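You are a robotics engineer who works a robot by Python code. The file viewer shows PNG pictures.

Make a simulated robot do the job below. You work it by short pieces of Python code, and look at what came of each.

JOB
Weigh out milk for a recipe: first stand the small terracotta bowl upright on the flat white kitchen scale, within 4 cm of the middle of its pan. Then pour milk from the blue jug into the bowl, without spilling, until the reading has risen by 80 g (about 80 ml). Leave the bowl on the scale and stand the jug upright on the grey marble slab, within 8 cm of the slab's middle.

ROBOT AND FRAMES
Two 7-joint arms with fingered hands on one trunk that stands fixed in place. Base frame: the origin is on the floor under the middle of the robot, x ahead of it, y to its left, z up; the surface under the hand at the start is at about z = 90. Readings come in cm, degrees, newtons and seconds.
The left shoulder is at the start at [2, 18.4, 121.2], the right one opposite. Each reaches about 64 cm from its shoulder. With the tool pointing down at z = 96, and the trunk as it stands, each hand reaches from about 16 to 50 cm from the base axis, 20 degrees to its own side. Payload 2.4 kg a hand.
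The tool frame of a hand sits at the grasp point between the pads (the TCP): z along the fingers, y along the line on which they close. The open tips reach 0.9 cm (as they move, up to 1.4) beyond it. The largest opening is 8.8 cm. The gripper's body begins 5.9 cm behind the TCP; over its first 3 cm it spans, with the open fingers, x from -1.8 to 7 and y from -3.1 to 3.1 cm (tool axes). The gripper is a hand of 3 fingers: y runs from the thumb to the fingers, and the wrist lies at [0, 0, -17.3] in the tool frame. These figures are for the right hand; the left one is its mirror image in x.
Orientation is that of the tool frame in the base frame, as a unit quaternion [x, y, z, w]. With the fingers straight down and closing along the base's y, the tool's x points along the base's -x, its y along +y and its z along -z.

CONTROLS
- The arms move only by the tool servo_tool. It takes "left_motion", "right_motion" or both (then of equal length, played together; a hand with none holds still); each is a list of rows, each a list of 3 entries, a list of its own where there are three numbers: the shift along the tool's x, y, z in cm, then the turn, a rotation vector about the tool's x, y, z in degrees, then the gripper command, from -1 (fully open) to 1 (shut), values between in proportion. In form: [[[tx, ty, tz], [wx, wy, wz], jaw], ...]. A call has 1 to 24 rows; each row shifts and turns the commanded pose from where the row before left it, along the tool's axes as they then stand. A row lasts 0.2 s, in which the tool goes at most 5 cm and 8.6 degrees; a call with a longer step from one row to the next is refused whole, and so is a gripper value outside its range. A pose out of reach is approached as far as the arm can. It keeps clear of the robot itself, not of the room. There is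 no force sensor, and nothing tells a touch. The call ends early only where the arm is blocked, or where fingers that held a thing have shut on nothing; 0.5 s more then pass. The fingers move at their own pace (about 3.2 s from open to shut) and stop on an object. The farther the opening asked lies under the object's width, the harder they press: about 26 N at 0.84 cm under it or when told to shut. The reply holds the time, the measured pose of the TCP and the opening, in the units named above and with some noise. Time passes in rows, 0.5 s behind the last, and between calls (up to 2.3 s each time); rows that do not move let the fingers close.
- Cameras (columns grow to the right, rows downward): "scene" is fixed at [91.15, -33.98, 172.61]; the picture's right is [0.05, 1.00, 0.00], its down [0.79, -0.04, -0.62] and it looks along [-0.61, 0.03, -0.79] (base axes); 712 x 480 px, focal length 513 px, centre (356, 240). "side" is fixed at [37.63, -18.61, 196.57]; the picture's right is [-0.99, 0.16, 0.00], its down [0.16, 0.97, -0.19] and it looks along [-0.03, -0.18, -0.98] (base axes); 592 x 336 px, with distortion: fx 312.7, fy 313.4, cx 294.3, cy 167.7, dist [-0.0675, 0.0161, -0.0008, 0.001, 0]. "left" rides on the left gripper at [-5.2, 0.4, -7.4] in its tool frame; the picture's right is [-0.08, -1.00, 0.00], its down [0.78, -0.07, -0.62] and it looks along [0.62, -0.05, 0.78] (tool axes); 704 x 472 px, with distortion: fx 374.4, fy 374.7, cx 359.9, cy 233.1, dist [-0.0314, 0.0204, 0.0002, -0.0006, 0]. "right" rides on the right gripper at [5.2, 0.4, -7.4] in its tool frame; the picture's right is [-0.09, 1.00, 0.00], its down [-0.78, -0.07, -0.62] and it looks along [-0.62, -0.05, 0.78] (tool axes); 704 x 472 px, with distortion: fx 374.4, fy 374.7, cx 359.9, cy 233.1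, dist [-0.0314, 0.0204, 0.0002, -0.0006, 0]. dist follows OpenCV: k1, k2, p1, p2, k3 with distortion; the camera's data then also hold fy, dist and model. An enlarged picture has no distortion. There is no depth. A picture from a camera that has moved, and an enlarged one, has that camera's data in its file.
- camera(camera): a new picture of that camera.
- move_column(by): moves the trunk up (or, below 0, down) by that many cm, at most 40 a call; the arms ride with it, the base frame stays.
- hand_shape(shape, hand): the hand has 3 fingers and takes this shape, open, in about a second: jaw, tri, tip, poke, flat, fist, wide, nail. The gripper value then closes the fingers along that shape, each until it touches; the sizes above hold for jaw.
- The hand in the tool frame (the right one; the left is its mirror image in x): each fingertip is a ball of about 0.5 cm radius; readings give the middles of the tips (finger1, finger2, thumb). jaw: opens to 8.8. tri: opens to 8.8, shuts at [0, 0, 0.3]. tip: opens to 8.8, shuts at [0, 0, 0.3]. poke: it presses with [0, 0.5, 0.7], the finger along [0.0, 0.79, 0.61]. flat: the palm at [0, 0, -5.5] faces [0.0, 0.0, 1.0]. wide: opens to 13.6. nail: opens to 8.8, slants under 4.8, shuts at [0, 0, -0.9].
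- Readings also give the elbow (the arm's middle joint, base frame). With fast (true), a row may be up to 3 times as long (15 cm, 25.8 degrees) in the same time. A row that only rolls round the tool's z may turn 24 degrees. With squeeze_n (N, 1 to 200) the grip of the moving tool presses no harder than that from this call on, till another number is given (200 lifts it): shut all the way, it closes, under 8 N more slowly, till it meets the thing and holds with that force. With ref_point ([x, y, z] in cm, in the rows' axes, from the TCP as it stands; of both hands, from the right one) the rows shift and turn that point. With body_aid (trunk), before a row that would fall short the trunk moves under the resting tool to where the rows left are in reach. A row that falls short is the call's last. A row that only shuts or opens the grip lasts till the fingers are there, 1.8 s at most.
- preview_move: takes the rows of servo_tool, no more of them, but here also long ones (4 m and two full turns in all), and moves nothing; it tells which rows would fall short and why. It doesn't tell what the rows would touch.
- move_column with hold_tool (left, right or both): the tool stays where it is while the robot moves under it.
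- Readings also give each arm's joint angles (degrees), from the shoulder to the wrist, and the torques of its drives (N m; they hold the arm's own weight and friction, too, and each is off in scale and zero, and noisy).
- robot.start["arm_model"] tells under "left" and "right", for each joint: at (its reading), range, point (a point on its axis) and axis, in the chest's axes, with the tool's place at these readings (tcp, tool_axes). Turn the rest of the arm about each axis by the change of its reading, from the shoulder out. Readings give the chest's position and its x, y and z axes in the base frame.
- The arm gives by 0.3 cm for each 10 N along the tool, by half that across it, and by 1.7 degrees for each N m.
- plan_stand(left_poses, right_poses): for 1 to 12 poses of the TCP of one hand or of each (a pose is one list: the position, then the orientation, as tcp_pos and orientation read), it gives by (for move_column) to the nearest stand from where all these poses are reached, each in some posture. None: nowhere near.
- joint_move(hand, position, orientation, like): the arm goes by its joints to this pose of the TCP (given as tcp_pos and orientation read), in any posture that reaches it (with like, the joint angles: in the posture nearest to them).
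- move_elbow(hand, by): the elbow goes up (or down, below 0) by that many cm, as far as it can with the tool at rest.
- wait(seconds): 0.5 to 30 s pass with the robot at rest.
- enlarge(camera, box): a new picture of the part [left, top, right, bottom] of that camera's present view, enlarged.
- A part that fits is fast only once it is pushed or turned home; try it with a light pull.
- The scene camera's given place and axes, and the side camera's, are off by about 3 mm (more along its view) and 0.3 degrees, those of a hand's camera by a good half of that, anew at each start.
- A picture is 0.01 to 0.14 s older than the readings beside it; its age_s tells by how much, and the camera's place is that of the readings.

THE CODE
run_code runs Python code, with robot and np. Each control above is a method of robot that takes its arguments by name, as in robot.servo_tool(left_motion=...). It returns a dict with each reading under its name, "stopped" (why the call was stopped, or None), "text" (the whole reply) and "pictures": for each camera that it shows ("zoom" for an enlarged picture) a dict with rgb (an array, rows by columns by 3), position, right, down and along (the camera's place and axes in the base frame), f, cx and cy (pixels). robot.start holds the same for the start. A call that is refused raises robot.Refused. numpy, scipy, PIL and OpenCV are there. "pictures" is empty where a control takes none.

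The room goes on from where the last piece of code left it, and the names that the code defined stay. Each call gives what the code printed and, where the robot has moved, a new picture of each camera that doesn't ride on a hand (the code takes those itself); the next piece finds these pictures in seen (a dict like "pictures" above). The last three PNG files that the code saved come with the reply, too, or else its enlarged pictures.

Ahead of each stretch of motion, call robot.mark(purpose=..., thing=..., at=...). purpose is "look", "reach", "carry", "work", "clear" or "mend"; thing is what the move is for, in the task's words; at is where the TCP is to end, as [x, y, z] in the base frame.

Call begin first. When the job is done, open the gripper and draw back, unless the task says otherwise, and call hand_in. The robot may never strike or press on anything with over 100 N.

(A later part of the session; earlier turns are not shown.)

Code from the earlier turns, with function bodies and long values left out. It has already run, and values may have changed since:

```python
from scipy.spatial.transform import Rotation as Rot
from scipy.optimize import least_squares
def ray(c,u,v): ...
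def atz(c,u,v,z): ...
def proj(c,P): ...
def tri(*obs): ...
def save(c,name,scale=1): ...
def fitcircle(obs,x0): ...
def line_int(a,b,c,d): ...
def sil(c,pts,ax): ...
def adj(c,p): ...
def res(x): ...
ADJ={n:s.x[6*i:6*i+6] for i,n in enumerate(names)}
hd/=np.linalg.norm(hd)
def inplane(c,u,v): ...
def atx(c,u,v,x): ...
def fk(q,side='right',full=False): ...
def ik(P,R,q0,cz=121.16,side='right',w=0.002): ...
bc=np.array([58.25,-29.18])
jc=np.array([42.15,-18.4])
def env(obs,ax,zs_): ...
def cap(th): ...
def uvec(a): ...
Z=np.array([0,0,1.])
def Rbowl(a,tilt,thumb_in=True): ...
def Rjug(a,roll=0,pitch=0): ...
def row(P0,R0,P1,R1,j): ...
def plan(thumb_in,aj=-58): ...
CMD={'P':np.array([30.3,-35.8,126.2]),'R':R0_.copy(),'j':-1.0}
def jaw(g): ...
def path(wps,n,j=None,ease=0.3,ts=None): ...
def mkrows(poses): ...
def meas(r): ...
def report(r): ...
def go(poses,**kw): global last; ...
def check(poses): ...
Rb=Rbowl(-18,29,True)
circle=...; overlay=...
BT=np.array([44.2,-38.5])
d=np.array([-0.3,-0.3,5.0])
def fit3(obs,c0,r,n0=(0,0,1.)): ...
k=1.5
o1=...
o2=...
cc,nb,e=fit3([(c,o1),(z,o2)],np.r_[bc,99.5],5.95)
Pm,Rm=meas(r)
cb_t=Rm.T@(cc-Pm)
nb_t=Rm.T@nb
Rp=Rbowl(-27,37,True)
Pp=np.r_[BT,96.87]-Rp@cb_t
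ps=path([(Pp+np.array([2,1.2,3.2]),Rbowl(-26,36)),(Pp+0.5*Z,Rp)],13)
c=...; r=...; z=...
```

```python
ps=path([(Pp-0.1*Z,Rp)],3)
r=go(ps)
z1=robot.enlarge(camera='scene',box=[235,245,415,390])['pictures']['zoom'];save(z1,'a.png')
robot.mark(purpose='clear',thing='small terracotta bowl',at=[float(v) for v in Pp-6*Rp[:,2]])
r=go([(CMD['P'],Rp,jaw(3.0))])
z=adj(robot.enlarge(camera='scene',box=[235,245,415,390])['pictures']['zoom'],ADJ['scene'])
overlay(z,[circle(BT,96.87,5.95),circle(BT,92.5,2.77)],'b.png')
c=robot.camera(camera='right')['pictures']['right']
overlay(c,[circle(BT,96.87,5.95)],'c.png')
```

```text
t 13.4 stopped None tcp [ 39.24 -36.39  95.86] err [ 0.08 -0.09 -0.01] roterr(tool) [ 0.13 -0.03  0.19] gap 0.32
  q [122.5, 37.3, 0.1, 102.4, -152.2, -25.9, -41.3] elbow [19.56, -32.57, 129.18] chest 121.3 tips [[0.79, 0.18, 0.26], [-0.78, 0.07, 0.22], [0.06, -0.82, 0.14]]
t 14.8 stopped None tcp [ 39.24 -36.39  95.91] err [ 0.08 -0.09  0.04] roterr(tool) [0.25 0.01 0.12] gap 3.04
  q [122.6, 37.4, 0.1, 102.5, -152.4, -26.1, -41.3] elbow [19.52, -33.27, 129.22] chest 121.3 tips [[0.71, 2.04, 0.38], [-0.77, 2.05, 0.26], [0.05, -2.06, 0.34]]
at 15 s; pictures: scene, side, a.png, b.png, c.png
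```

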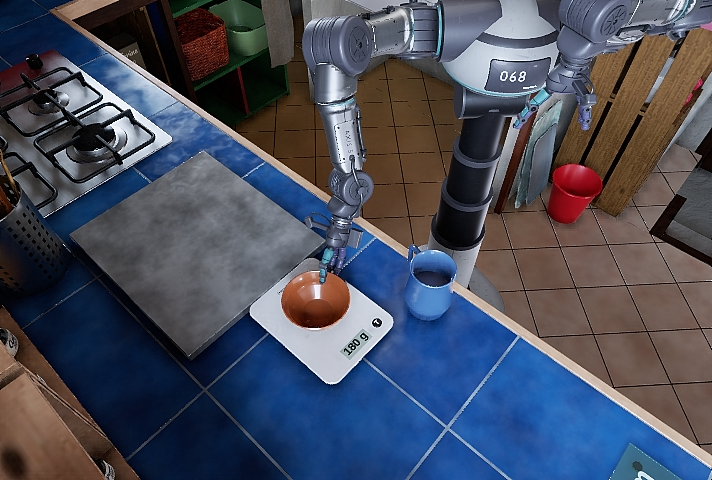

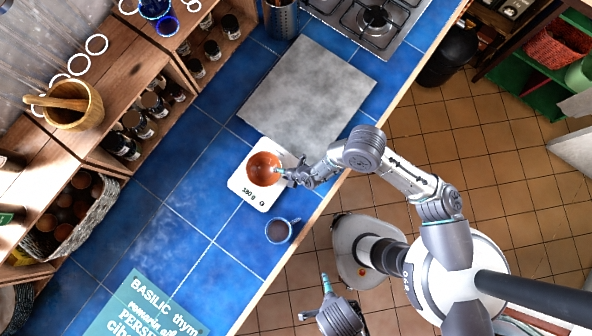

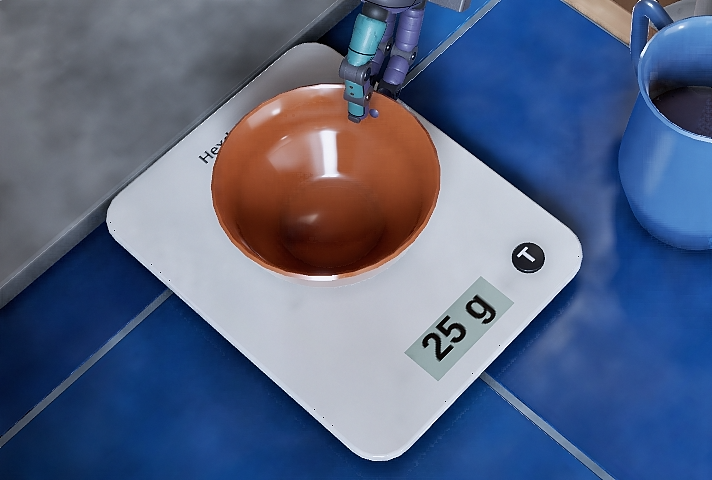

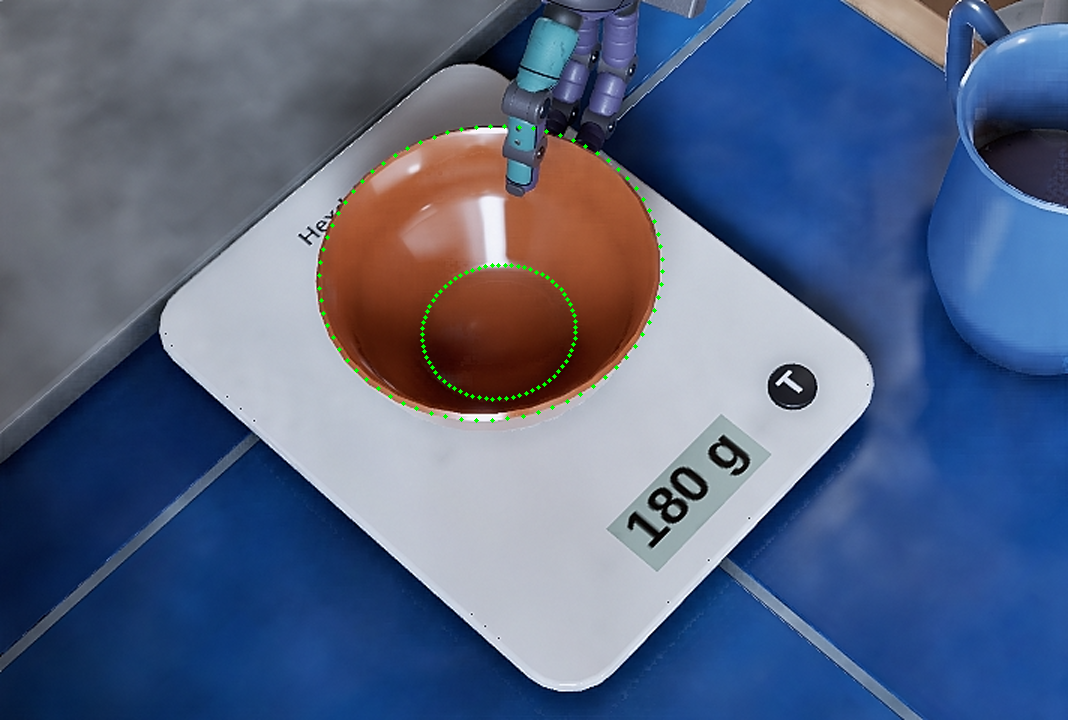

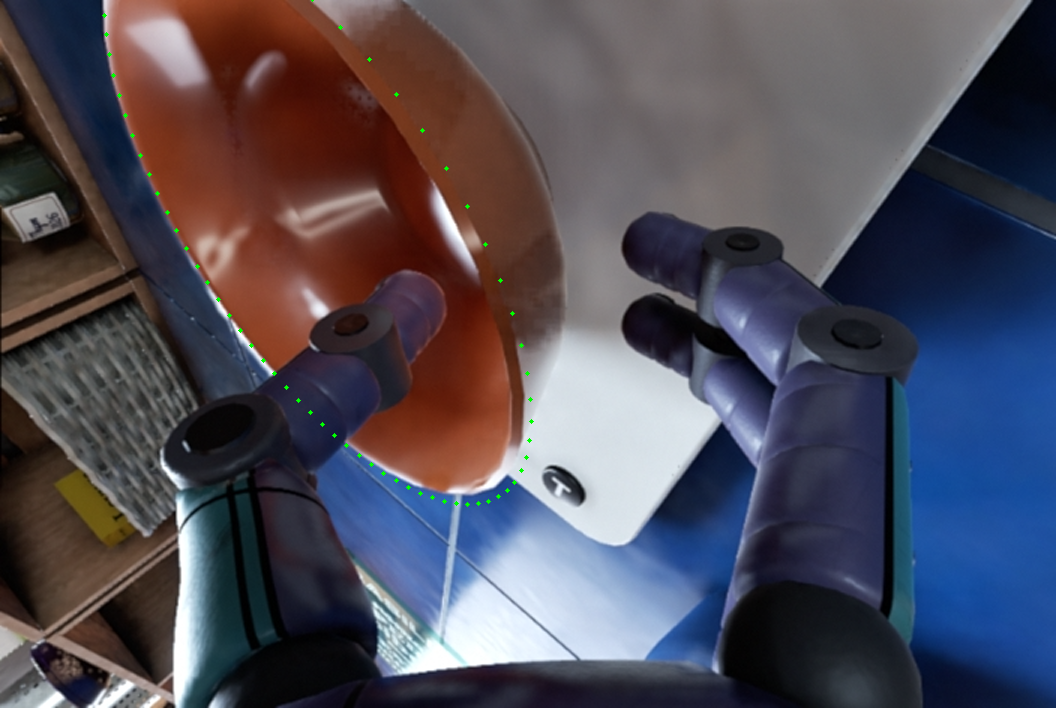

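```python
def handpts(g):
    t=g/2+0.55;P=[]
    for x in(0.8,-0.8):
        P+=[(x,t,0.3,0.55),(x,max(t-0.3,t*0.55+2),-1.2,0.6),(x,3.6,-3.5,0.7)]
    P+=[(0,-t,0.3,0.6),(0,-max(t-0.3,t*0.55+2),-1.2,0.7),(0,-3.6,-3.5,0.8),(0,0,-8,3.1),(6,0.4,-8.3,1.5),(-3.3,0,-7,1.4),(-3.3,0,-9.5,1.4),(0,0,-12,3),(0,0,-17.3,4.2)]
    return np.array(P)
hpath=np.array([np.r_[jc+hd*a,b] for a,b in zip(np.interp(np.linspace(0,6,40),range(7),[3.6,5.7,7.05,7.45,7.2,6.3,4.1]),np.interp(np.linspace(0,6,40),range(7),[99.9,99.9,99.3,97.7,95.1,93.7,92.6]))])
def dcyl(p,c,R,top): 
    a=np.linalg.norm(p[:2]-c)-R;b=p[2]-top
    return np.hypot(max(a,0),max(b,0)) if max(a,b)>0 else max(a,b)
def clear(poses,q):
    g=last['right_finger_gap']
    for P,R,j in poses:
        g+=np.clip((1-j)*4.4-g,-0.6,0.6);H=handpts(g);W=P+H[:,:3]@R.T
        q,e=ik(P,R,np.array(q));pp=fk(q,full=True)[2]+[0,0,121.3]
        fa=np.linspace(pp[3],pp[5],12)
        print(P.round(1),'jug %.1f handle %.1f bowl %.1f low %.1f left %.1f'%(min(dcyl(w,jc,4.2,101.5)-h for w,h in zip(W,H[:,3])),min(np.linalg.norm(hpath-w,axis=1).min()-h-0.5 for w,h in zip(W,H[:,3])),min(np.linalg.norm(circle(BT,96.8,5.8)-w,axis=1).min()-h-0.2 for w,h in zip(W,H[:,3])),(W[:,2]-H[:,3]).min(),np.linalg.norm(fa-[32.6,-6.7,123.4],axis=1).min()),q.round(0),round(e,1))
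aj=-56;Pj=np.r_[jc,97.1];Rj=Rjug(aj)
def sl(Ra,Rb_,s): return Ra@Rot.from_rotvec(Rot.from_matrix(Ra.T@Rb_).as_rotvec()*s).as_matrix()
print(np.degrees(Rot.from_matrix(Rp.T@Rj).magnitude()))
back=CMD['P']-2.2*uvec(-27)+4.5*Z
prej=Pj-7*uvec(aj)
ps=path([(back,sl(Rp,Rj,0.06)),(np.array([31.5,-26,105.0]),sl(Rp,Rj,0.42)),(np.array([34.0,-14.0,103.0]),sl(Rp,Rj,0.78)),(prej,Rj)],22,-1,ease=0.2,ts=[0,0.15,0.45,0.77,1])
ps=[(P,R,jaw(3.0) if i<4 else j) for i,(P,R,j) in enumerate(ps)]
clear(ps+[(Pj-d*uvec(aj),Rj,-1) for d in (4,3,2,1,0)],last['right_joint angles'])
check(ps)
check([ps[4],ps[9],ps[15],ps[-1],(Pj,Rj,-1),(Pj+8*Z,Rj,-1),(np.array([37,-42,106.]),Rj,-1),(np.array([39,-42,103.]),Rjug(aj,78),-1),(np.array([37,-42,106.]),Rj,-1),(np.array([26,-62,99.]),Rjug(-70),-1)])
```

```text
92.47751218592992
[ 39.1 -36.3  96.1] jug 8.5 handle 8.8 bowl 1.3 low 94.1 left 26.9 [ 123.   37.   -1.  103. -152.  -26.  -42.] 0.0
[ 38.9 -36.3  96.8] jug 8.5 handle 9.0 bowl 1.3 low 94.7 left 26.7 [ 125.   36.   -2.  104. -151.  -26.  -42.] 0.0
[ 38.5 -36.1  97.8] jug 8.6 handle 9.0 bowl 1.2 low 95.8 left 26.2 [ 128.   35.   -4.  107. -150.  -26.  -42.] 0.0
[ 37.9 -35.8  99.2] jug 8.7 handle 9.1 bowl 1.9 low 97.1 left 25.4 [ 132.   33.   -6.  111. -148.  -27.  -43.] 0.0
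[ 37.  -35.2 100.6] jug 8.9 handle 9.1 bowl 3.5 low 98.3 left 24.3 [ 135.   29.   -7.  115. -147.  -29.  -43.] 0.0
[ 35.9 -34.1 101.8] jug 8.9 handle 8.7 bowl 5.5 low 99.2 left 22.5 [ 138.   24.   -8.  121. -144.  -34.  -44.] 0.0
[ 34.5 -32.5 103. ] jug 8.8 handle 8.2 bowl 7.7 low 100.2 left 20.2 [ 139.   17.   -7.  127. -140.  -39.  -44.] 0.0
[ 33.1 -30.4 104. ] jug 9.0 handle 8.1 bowl 9.8 low 100.9 left 17.6 [ 140.    9.   -3.  133. -134.  -44.  -44.] 0.0
[ 32.  -28.3 104.7] jug 8.9 handle 8.2 bowl 11.7 low 101.5 left 15.3 [ 139.   -0.    1.  136. -125.  -48.  -46.] 0.0
[ 31.5 -26.2 105. ] jug 7.7 handle 8.0 bowl 13.3 low 101.7 left 13.4 [ 138.   -8.    6.  135. -116.  -52.  -49.] 0.0
[ 31.6 -24.1 104.9] jug 6.4 handle 6.7 bowl 14.6 low 101.6 left 11.9 [ 136.  -14.   11.  133. -106.  -55.  -55.] 0.0
[ 31.9 -21.5 104.7] jug 5.1 handle 5.8 bowl 16.3 low 101.4 left 11.0 [134. -20.  15. 128. -97. -59. -62.] 0.0
[ 32.3 -18.9 104.4] jug 4.3 handle 5.8 bowl 18.1 low 101.1 left 10.3 [129. -20.  21. 121. -92. -71. -69.] 0.0
[ 32.9 -16.5 104. ] jug 3.9 handle 6.5 bowl 19.3 low 100.9 left 9.8 [122. -20.  26. 114. -90. -81. -75.] 0.0
[ 33.5 -14.8 103.4] jug 3.7 handle 6.6 bowl 20.1 low 100.6 left 9.2 [116. -20.  28. 107. -92. -91. -81.] 0.0
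[ 34.2 -13.9 102.8] jug 3.5 handle 6.4 bowl 20.2 low 99.8 left 8.8 [110. -20.  29. 101. -94. -97. -87.] 0.0
[ 35.  -13.3 101.8] jug 3.2 handle 5.9 bowl 19.9 low 98.3 left 8.6 [ 104.  -20.   28.   94.  -98. -103.  -92.] 0.0
[ 36.  -12.9 100.4] jug 3.2 handle 5.3 bowl 19.4 low 96.4 left 9.0 [  97.  -20.   27.   86. -103. -106.  -98.] 0.0
[ 36.9 -12.7  99. ] jug 3.4 handle 4.9 bowl 19.0 low 94.7 left 9.8 [  90.  -20.   26.   79. -108. -108. -104.] 0.0
[ 37.7 -12.6  98. ] jug 3.5 handle 4.7 bowl 18.7 low 93.4 left 10.9 [  86.  -20.   25.   73. -112. -109. -109.] 0.0
[ 38.1 -12.6  97.3] jug 3.5 handle 4.6 bowl 18.5 low 92.7 left 11.7 [  83.  -20.   24.   69. -114. -109. -112.] 0.0
[ 38.2 -12.6  97.1] jug 3.5 handle 4.5 bowl 18.4 low 92.4 left 12.0 [  82.  -20.   24.   68. -115. -109. -113.] 0.0
[ 39.9 -15.1  97.1] jug 1.4 handle 2.0 bowl 15.5 low 92.4 left 11.8 [  83.  -17.   22.   68. -117. -106. -113.] 0.0
[ 40.5 -15.9  97.1] jug 0.8 handle 1.4 bowl 14.5 low 92.4 left 11.8 [  83.  -15.   21.   67. -117. -104. -113.] 0.0
[ 41.  -16.7  97.1] jug 0.4 handle 1.0 bowl 13.5 low 92.4 left 11.9 [  83.  -14.   20.   67. -118. -103. -114.] 0.0
[ 41.6 -17.6  97.1] jug 0.2 handle 1.0 bowl 12.5 low 92.4 left 12.0 [  84.  -13.   20.   67. -119. -102. -114.] 0.0
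[ 42.2 -18.4  97.1] jug -0.0 handle 0.9 bowl 11.6 low 92.4 left 12.1 [  84.  -12.   19.   66. -119. -100. -114.] 0.0
max step 2.68 7.35
every row is in reach
right fingertips at the last pose, as now bent (base frame): [[36.8, -14.0, 97.9], [36.8, -14.0, 96.3], [40.2, -11.7, 97.1]]
max step 24.17 78.0
every row is in reach
right fingertips at the last pose, as now bent (base frame): [[24.3, -63.0, 99.7], [24.3, -63.0, 98.1], [28.1, -61.6, 98.9]]
at 15 s; pictures: scene, side
```

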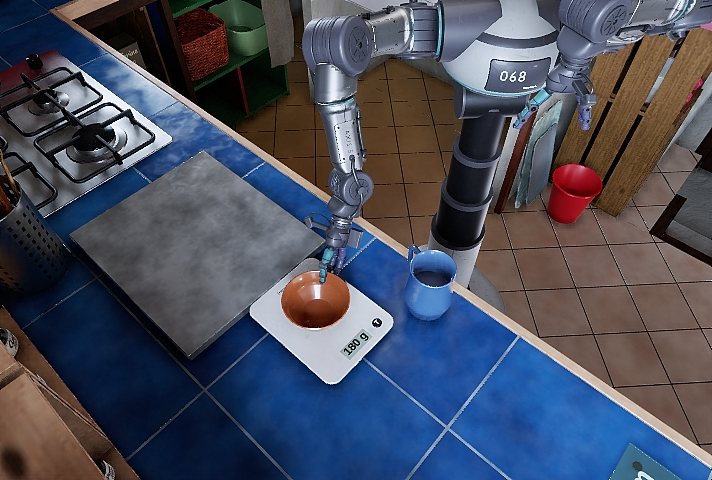

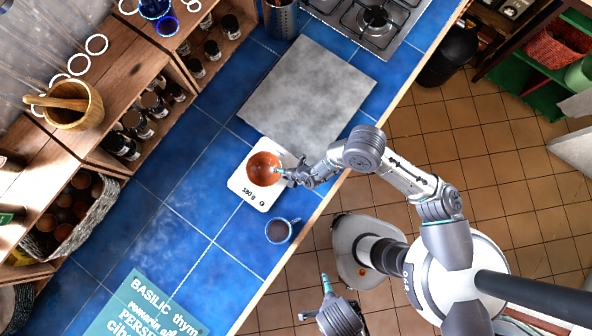

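```python
robot.mark(purpose='reach',thing='blue jug',at=[float(v) for v in Pj])
r=go(ps,squeeze_n=200)
c=robot.camera(camera='right')['pictures']['right'];cpre=c
overlay(c,[circle(jc,101.48,3.96),hpath],'a.png')
z=adj(robot.enlarge(camera='scene',box=[260,190,530,390])['pictures']['zoom'],ADJ['scene'])
Pm,Rm=meas(r);tips=Pm+np.array(r['right_fingertips'])@Rm.T
overlay(z,[tips],'b.png')
z2=adj(robot.enlarge(camera='side',box=[230,205,345,280])['pictures']['zoom'],ADJ['side'])
overlay(z2,[tips,tips+7*uvec(aj)],'c.png',2)
```

```text
t 19.6 stopped None tcp [ 38.31 -12.75  97.04] err [ 0.07 -0.15 -0.06] roterr(tool) [-0.1  -0.04  0.07] gap 8.8
  q [83.5, -22.9, 19.0, 67.9, -109.3, -106.2, -111.0] elbow [23.24, -8.32, 116.29] chest 121.16 tips [[0.73, 4.9, 0.4], [-0.84, 4.89, 0.46], [-0.07, -5.05, 0.25]]
at 20 s; pictures: scene, side, a.png, b.png, c.png
```

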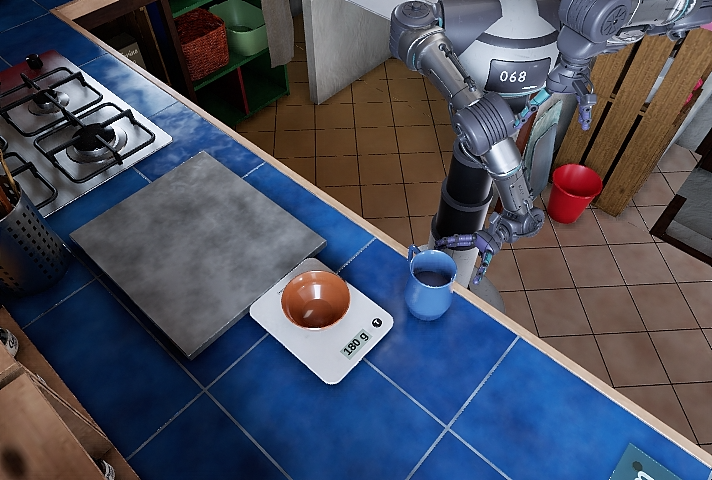

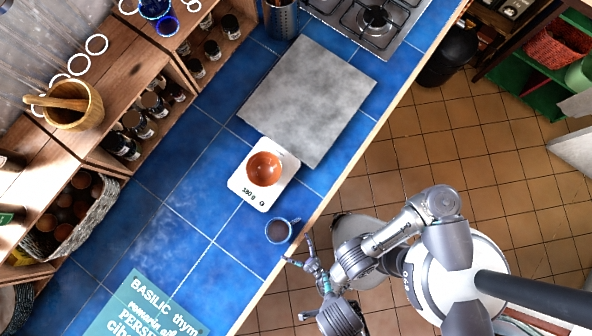

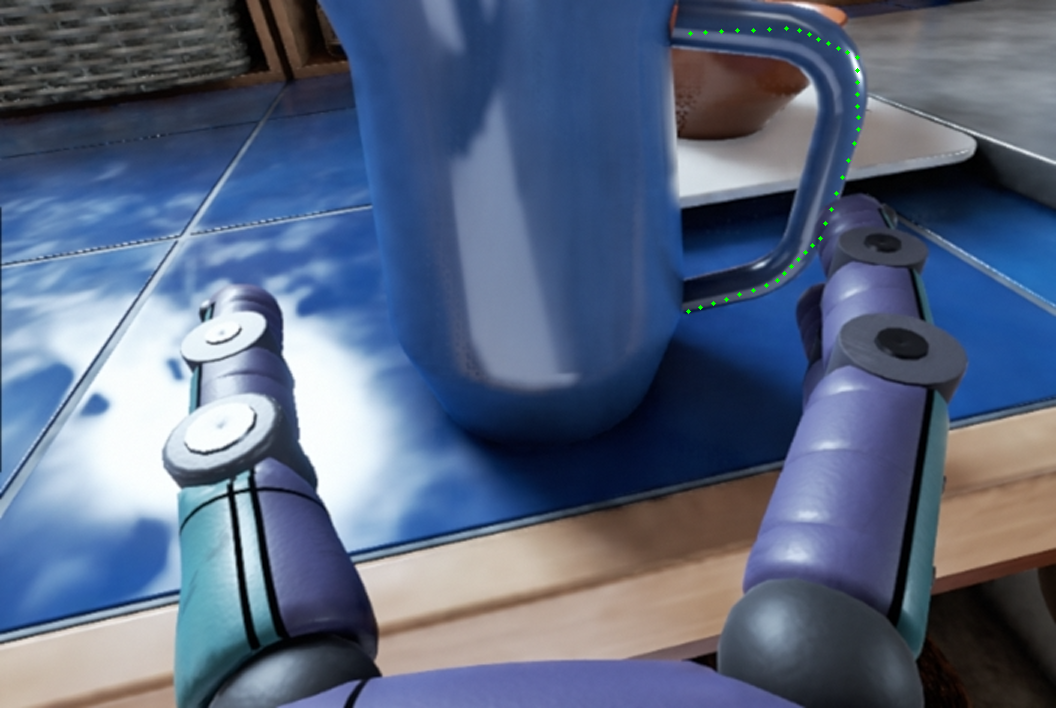

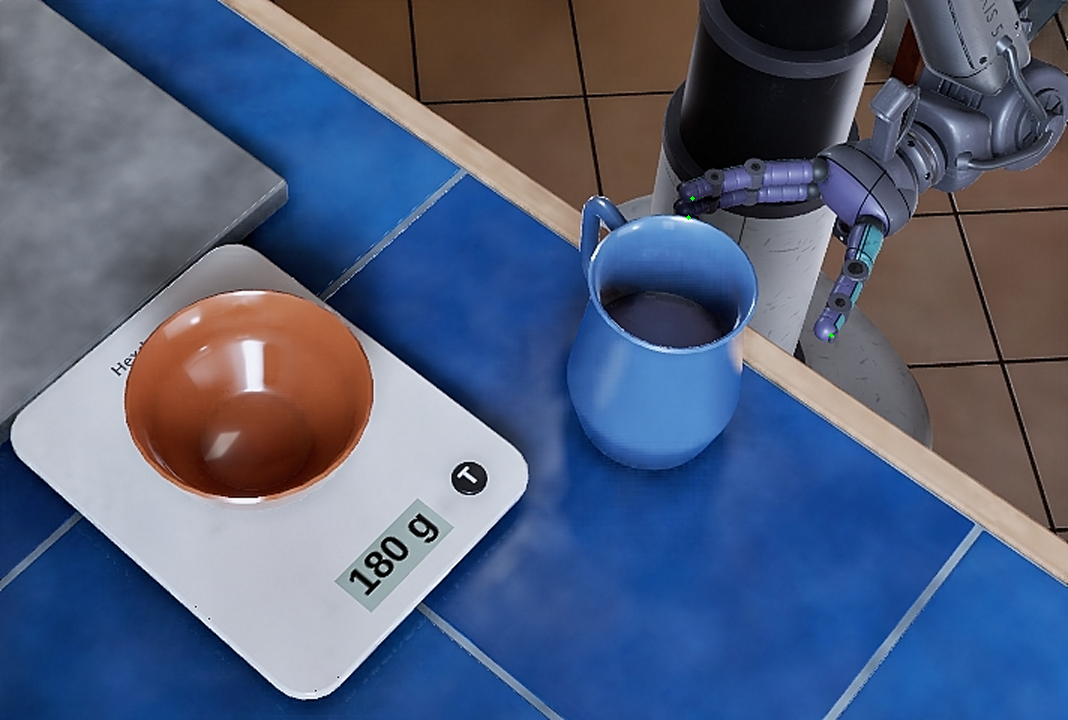

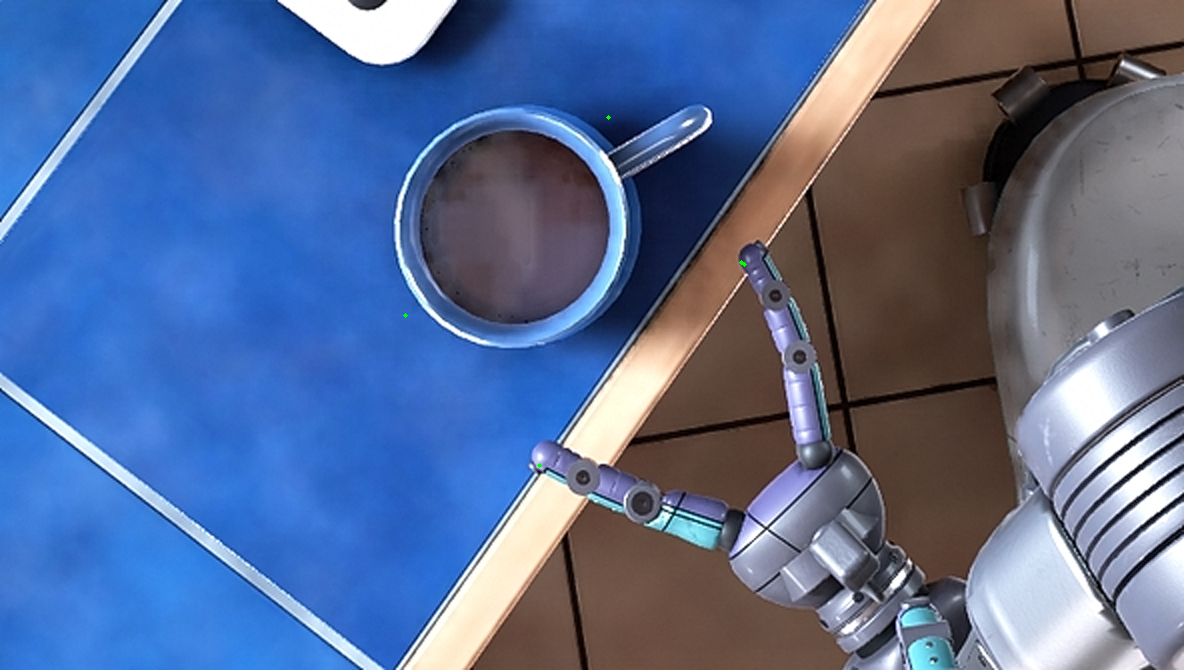

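```python
t1,e1=tri((z,687/1.5,190/1.5),(z2,752/2,258/2));t3,e3=tri((z,826/1.5,329/1.5),(z2,546/2,456/2))
print(t1-tips[0],e1,t3-tips[2],e3, 'tool',Rm.T@(t1-tips[0]),Rm.T@(t3-tips[2]))
Ls=[(u/1.5,v/1.5) for u,v in [(352,70),(359,130),(370,195),(381,260),(390,315)]];Rs_=[(u/1.5,v/1.5) for u,v in [(671,60),(676,130),(680,195),(683,260)]]
for dx in [(0,0),(0.2,0.1),(0.35,0.2)]:
    print(dx,[(float(a),float(b)) for a,b in sil(c,Ls,jc+dx)],[(float(a),float(b)) for a,b in sil(c,Rs_,jc+dx)])
print('tips in hand cam',proj(c,Pm+np.array([[0.8,4.9,0.3],[-0.8,4.9,0.3],[0,-5,0.3]])@Rm.T)*1.5)
print('base',[env([(c,u/1.5,v/1.5)],jc+[0.25,0.15],[90]) for u,v in [(455,425),(490,440),(535,445),(590,437),(630,415)]])
ax=jc+[0.25,0.15]
print('hole',[tuple(map(float,inplane(c,u/1.5,v/1.5))) for u,v in [(680,50),(750,53),(800,68),(818,105),(800,185),(785,238),(755,262),(690,277)]])
```

```text
[-0.30473103 -0.24599381  0.33014048] [0.04, 0.04] [-0.2752482  -0.28481246  0.22070793] [0.02, 0.02] tool [0.33064986 0.38971871 0.03401002] [0.22124627 0.38703333 0.08274655]
(0, 0) [(99.88, 4.01), (98.65, 4.2), (97.14, 4.36), (95.42, 4.54), (93.77, 4.73)] [(99.36, 3.22), (97.84, 3.42), (96.22, 3.62), (94.37, 3.83)]
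(0.2, 0.1) [(99.86, 3.81), (98.63, 4.0), (97.11, 4.16), (95.37, 4.34), (93.71, 4.53)] [(99.37, 3.44), (97.84, 3.65), (96.23, 3.85), (94.39, 4.05)]
(0.35, 0.2) [(99.85, 3.63), (98.61, 3.83), (97.08, 3.99), (95.34, 4.17), (93.67, 4.36)] [(99.38, 3.62), (97.85, 3.82), (96.25, 4.02), (94.41, 4.23)]
tips in hand cam [[849.1432022  240.29976648]
 [825.48707807 323.06601746]
 [254.38795136 323.89359094]]
base [[(90, 3.75)], [(90, 3.55)], [(90, 3.4)], [(90, 3.4)], [(90, 3.42)]]
hole [(3.69, 99.58), (5.17, 99.47), (6.23, 99.14), (6.75, 98.37), (6.72, 96.52), (6.63, 95.1), (6.0, 94.37), (4.35, 93.82)]
at 20 s; pictures: none, as the robot has not moved
```

```python
jc2=np.array([42.47,-18.17])
CMD['P']=CMD['P']+np.array([0.07,-0.12,-0.03])
Pj=np.r_[jc2,97.05]
robot.mark(purpose='reach',thing='blue jug',at=[float(v) for v in Pj])
ps=path([(Pj-3.5*uvec(aj),Rj),(Pj,Rj)],9)
if check(ps):
    r=go(ps)
    c=robot.camera(camera='right')['pictures']['right'];save(c,'a.png',1.5)
    z=adj(robot.enlarge(camera='scene',box=[370,220,520,330])['pictures']['zoom'],ADJ['scene']);overlay(z,[circle(jc,101.48,3.96)],'b.png')
    z2=adj(robot.enlarge(camera='side',box=[240,207,330,258])['pictures']['zoom'],ADJ['side']);overlay(z2,[circle(jc,101.48,3.96)],'c.png',2)
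```

```text
max step 1.08 0.0
every row is in reach
right fingertips at the last pose, as now bent (base frame): [[38.6, -21.1, 97.8], [38.6, -21.1, 96.2], [46.8, -15.5, 97.0]]
t 21.7 stopped None tcp [ 42.49 -18.08  97.02] err [ 0.02  0.09 -0.03] roterr(tool) [-0.03 -0.22  0.07] gap 8.8
  q [84.3, -16.3, 13.0, 64.5, -112.8, -96.3, -113.6] elbow [24.2, -11.09, 116.39] chest 121.16 tips [[0.73, 4.9, 0.4], [-0.84, 4.89, 0.46], [-0.07, -5.05, 0.25]]
at 22 s; pictures: scene, side, a.png, b.png, c.png
```

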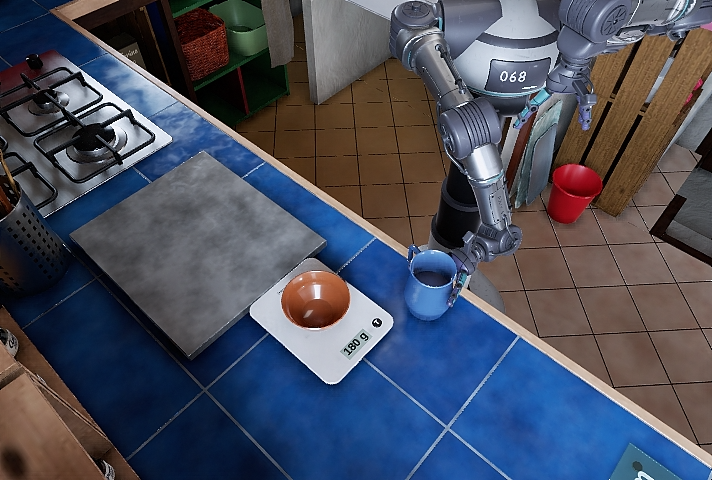

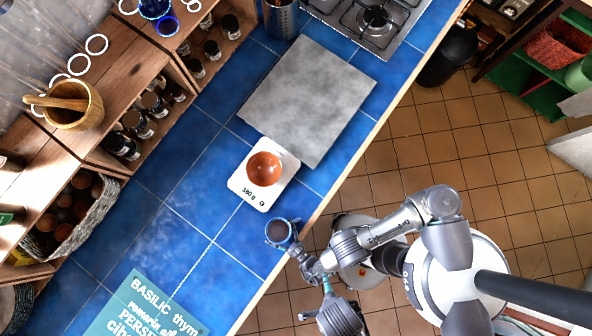

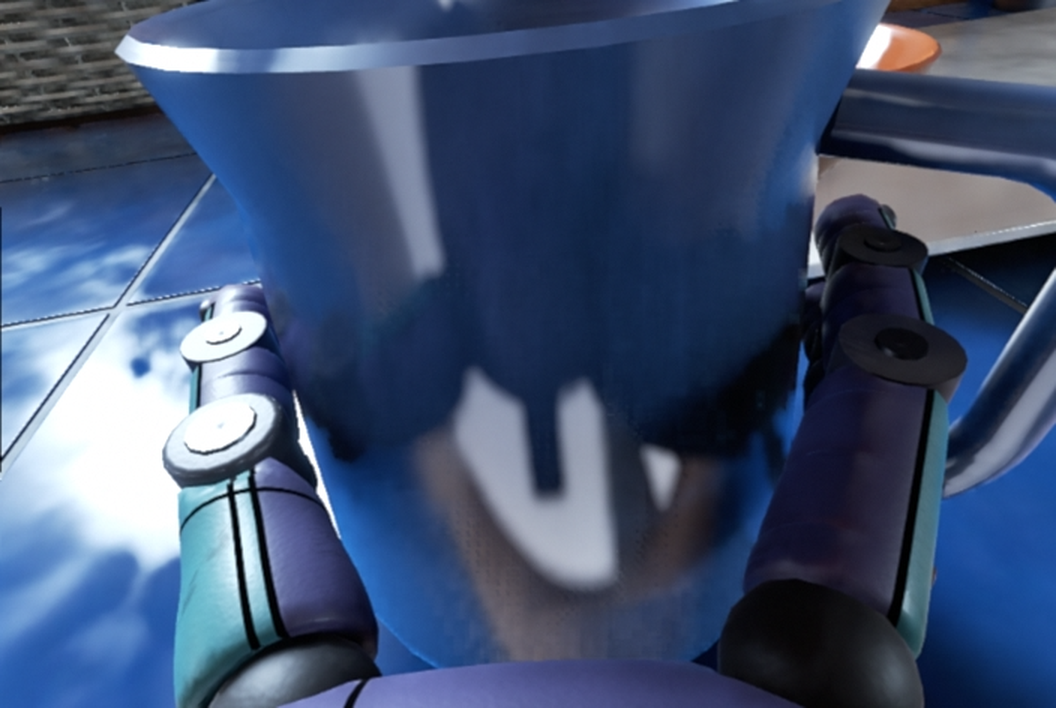

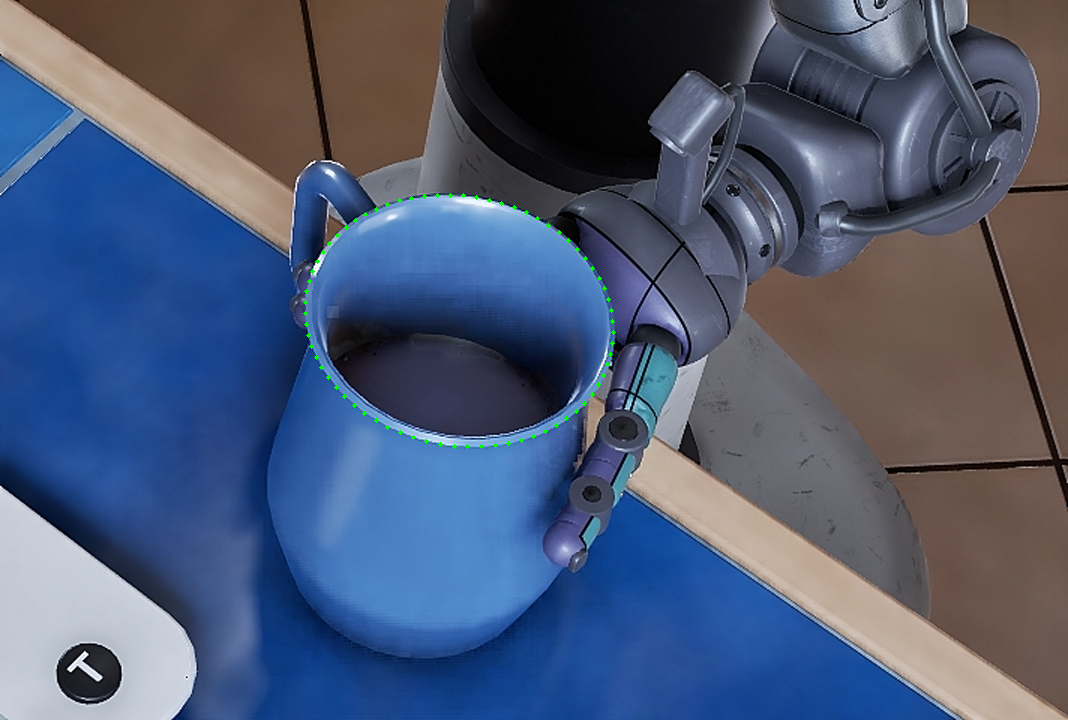

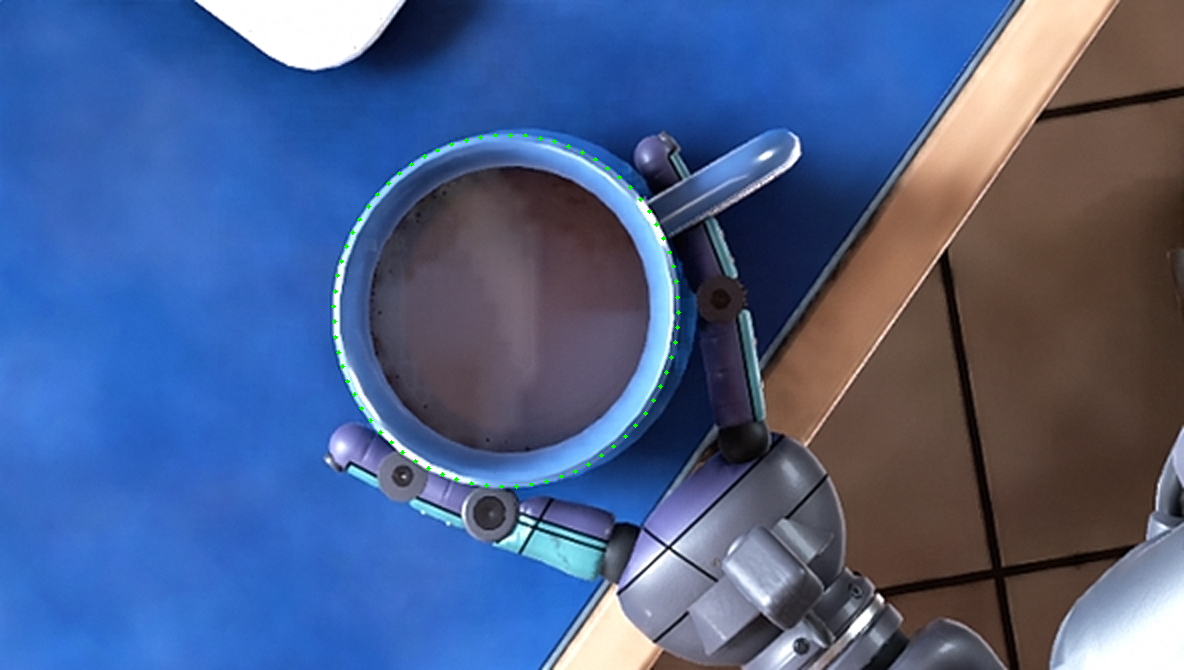

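```python
r=go([(CMD['P'],Rj,1.0)])
c=robot.camera(camera='right')['pictures']['right'];save(c,'a.png',1.5);cgrip=c
z=adj(robot.enlarge(camera='scene',box=[370,220,520,330])['pictures']['zoom'],ADJ['scene']);overlay(z,[circle(jc,101.48,3.96)],'b.png')
z2=adj(robot.enlarge(camera='side',box=[240,207,330,258])['pictures']['zoom'],ADJ['side']);overlay(z2,[circle(jc,101.48,3.96)],'c.png',2)
print(r['right_joint torques'])
```

```text
t 23.6 stopped None tcp [ 42.53 -18.08  97.07] err [0.06 0.09 0.02] roterr(tool) [ 0.08 -0.11  0.03] gap 6.68
  q [84.4, -16.3, 13.0, 64.6, -112.8, -96.3, -113.6] elbow [24.2, -11.09, 116.39] chest 121.16 tips [[0.83, 3.9, 0.38], [-0.8, 4.12, 0.34], [-0.03, -4.03, 0.26]]
[6.03, -0.36, 0.73, -0.78, 0.04, -0.12, -0.03]
at 24 s; pictures: scene, side, a.png, b.png, c.png
```

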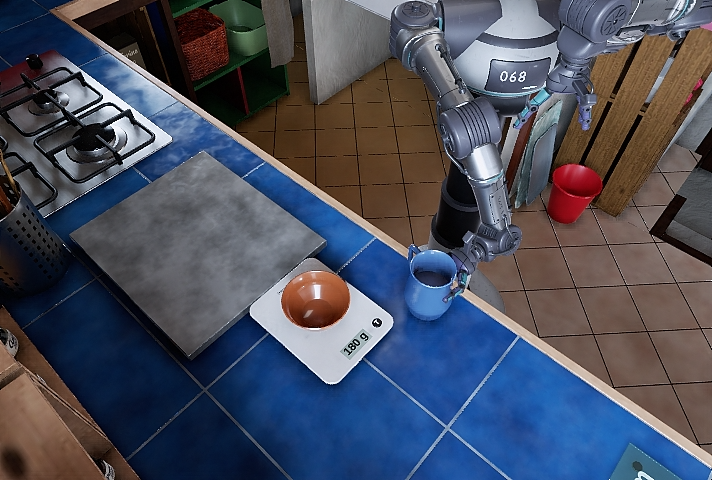

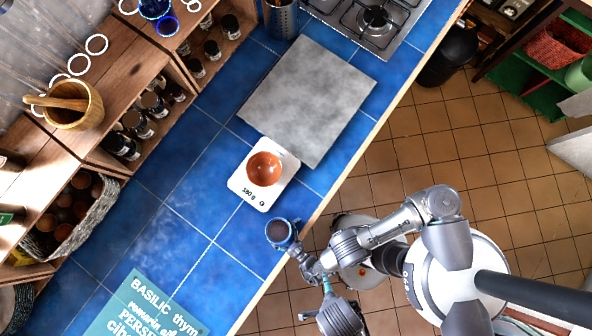

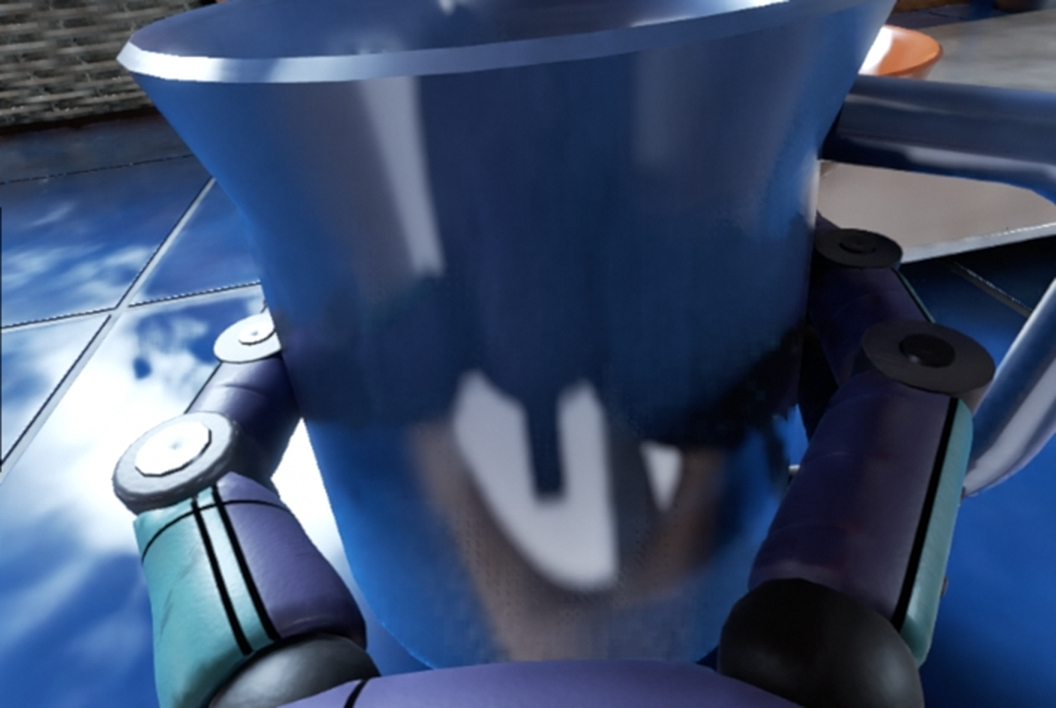

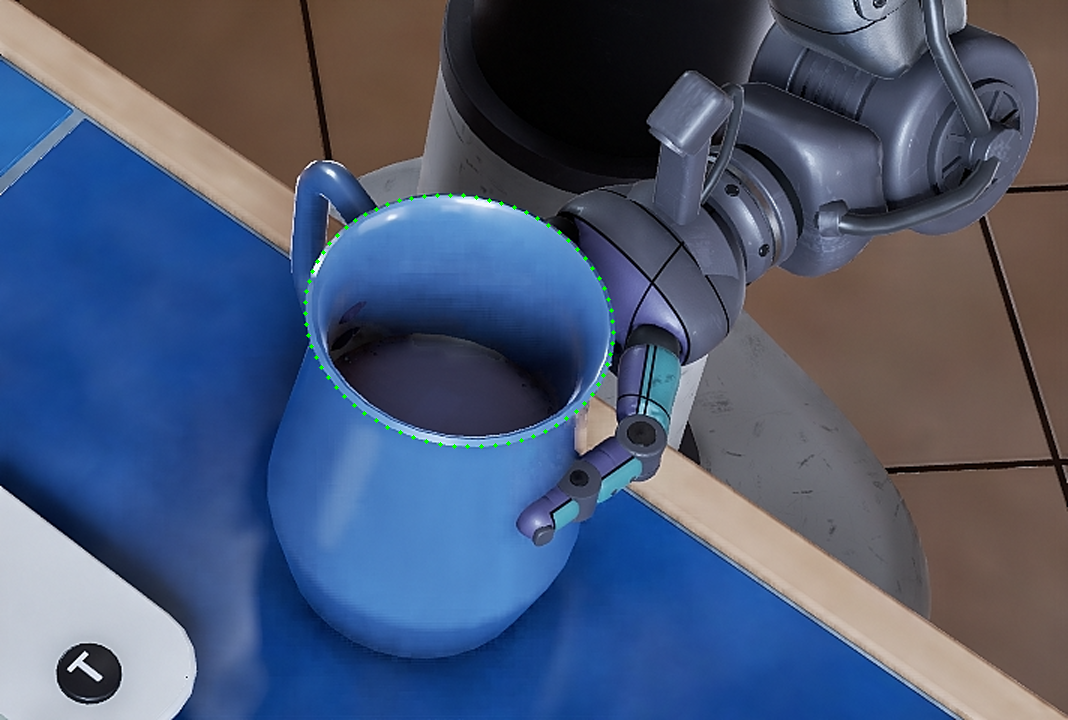

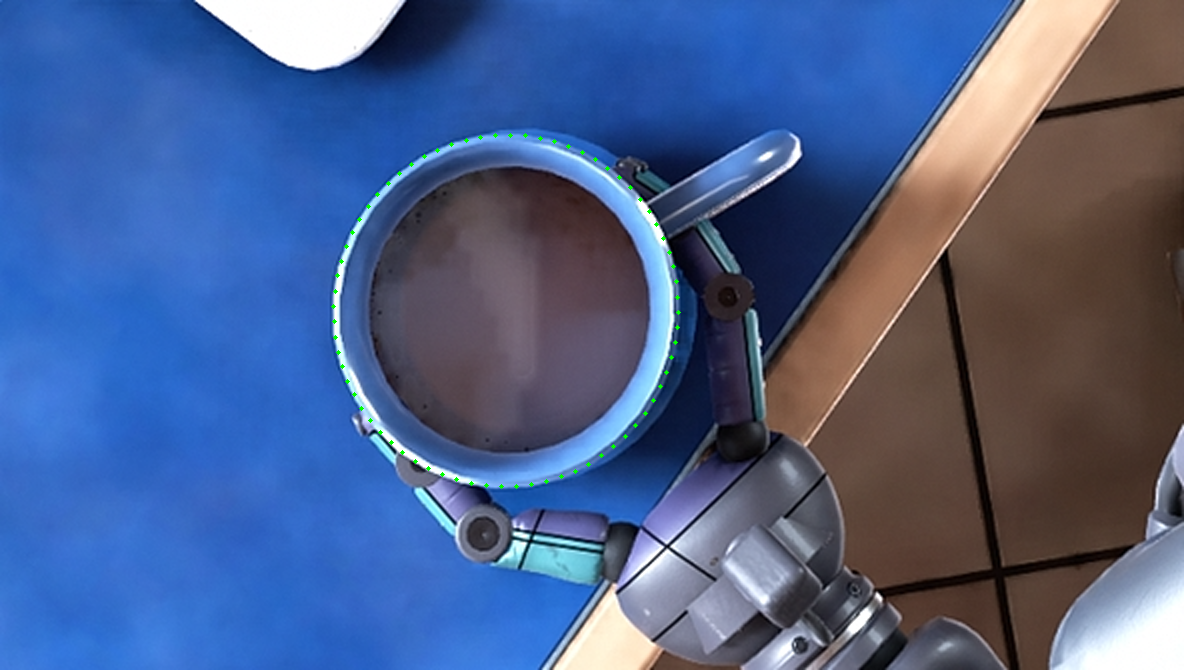

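```python
BC=np.array([44.4,-38.55]);ap=-56
lip_t=np.array([4.4,-3.85,0.0])
oz=np.array([90,91,92,93,94,95,96,97,98,99,100,101.45]);orr=np.array([3.4,3.9,4.2,4.35,4.3,4.19,4.08,3.95,3.8,3.67,3.65,3.96])
JP=np.array([(a-97.05,b*np.cos(t),b*np.sin(t),0) for a,b in zip(np.linspace(90,101.45,30),np.interp(np.linspace(90,101.45,30),oz,orr)) for t in np.linspace(0,2*np.pi,36,endpoint=False)]+[(-7.05,b*np.cos(t),b*np.sin(t),0) for b in (0.5,1.5,2.5) for t in np.linspace(0,2*np.pi,18,endpoint=False)])
HP=np.array([(0,-4.05,0.3,0.7),(0,-4.4,-1.3,0.7),(0,-4.35,-2.5,0.7),(0,-4.3,-3.7,0.85),(0,-3.2,-4.9,0.9),(0,0,-8,3.1),(6,0.4,-8.3,1.5),(-3.3,0,-7,1.4),(-3.3,0,-9.5,1.4),(0,0,-12,3),(0,0,-17.3,4.2)])
ALL=np.vstack([JP,HP]);rimB=circle(BC,96.8,5.8,90)
def clr(P,R):
    W=P+ALL[:,:3]@R.T
    d=np.hypot(np.linalg.norm(W[:,:2]-BC,axis=1)-5.8,W[:,2]-96.75)-ALL[:,3]-0.2
    return d.min(),(W[:,2]-ALL[:,3]).min()
def pourpose(th,s,h):
    R=Rjug(ap,th);return np.r_[BC,h]+s*uvec(ap+90)-R@lip_t,R
for th,s in [(20,-3),(30,-2.3),(40,-1.7),(50,-1.2),(55,-1.0),(60,-1),(65,-1),(70,-1),(75,-1)]:
    for h in np.arange(112,97,-0.1):
        if clr(*pourpose(th,s,h))[0]<1.0:break
    print(th,s,round(h,1),pourpose(th,s,h)[0].round(1),clr(*pourpose(th,s,h)))
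robot.mark(purpose='carry',thing='blue jug',at=[float(v) for v in pourpose(40,-1.7,104.5)[0]])
r=go(path([(CMD['P']+3.0*Z,Rj)],6))
c=robot.camera(camera='right')['pictures']['right'];save(c,'a.png',1.5)
z=adj(robot.enlarge(camera='scene',box=[370,220,520,330])['pictures']['zoom'],ADJ['scene']);overlay(z,[circle(jc,104.48,3.96)],'b.png')
print(r['right_joint torques'])
```

```text
20 -3 107.5 [ 37.7 -43.1 104.7] (np.float64(0.9708358130746928), np.float64(96.89442855649816))
30 -2.3 105.8 [ 37.9 -42.9 103.9] (np.float64(0.9570707932023119), np.float64(96.10900912666854))
40 -1.7 104.2 [ 38.2 -42.7 103.3] (np.float64(0.9570446168442159), np.float64(95.71804555064709))
50 -1.2 102.7 [ 38.6 -42.5 102.8] (np.float64(0.95874511580392), np.float64(95.6848018684932))
55 -1.0 102.0 [ 38.8 -42.4 102.6] (np.float64(0.9468644847106993), np.float64(95.80116822371114))
60 -1 101.3 [ 38.8 -42.3 102.4] (np.float64(0.9124512392824455), np.float64(95.9647114317036))
65 -1 101.0 [ 38.9 -42.2 102.6] (np.float64(0.949435975008232), np.float64(96.54474678765999))
70 -1 100.6 [ 39.1 -42.2 102.7] (np.float64(0.9143803915924884), np.float64(96.98999456467125))
75 -1 100.3 [ 39.2 -42.  102.9] (np.float64(0.9958444778163786), np.float64(97.51688664068716))
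t 25.8 stopped None tcp [ 42.51 -18.06 100.13] err [0.04 0.11 0.08] roterr(tool) [ 0.08 -0.11  0.03] gap 6.67
  q [92.1, -15.0, 16.5, 73.2, -112.6, -98.1, -113.1] elbow [25.08, -11.36, 119.51] chest 121.11 tips [[0.83, 3.9, 0.38], [-0.8, 4.12, 0.34], [-0.03, -4.03, 0.26]]
[9.51, 0.06, 0.18, -1.22, -0.4, -1.03, 0.03]
at 26 s; pictures: scene, side, a.png, b.png
```

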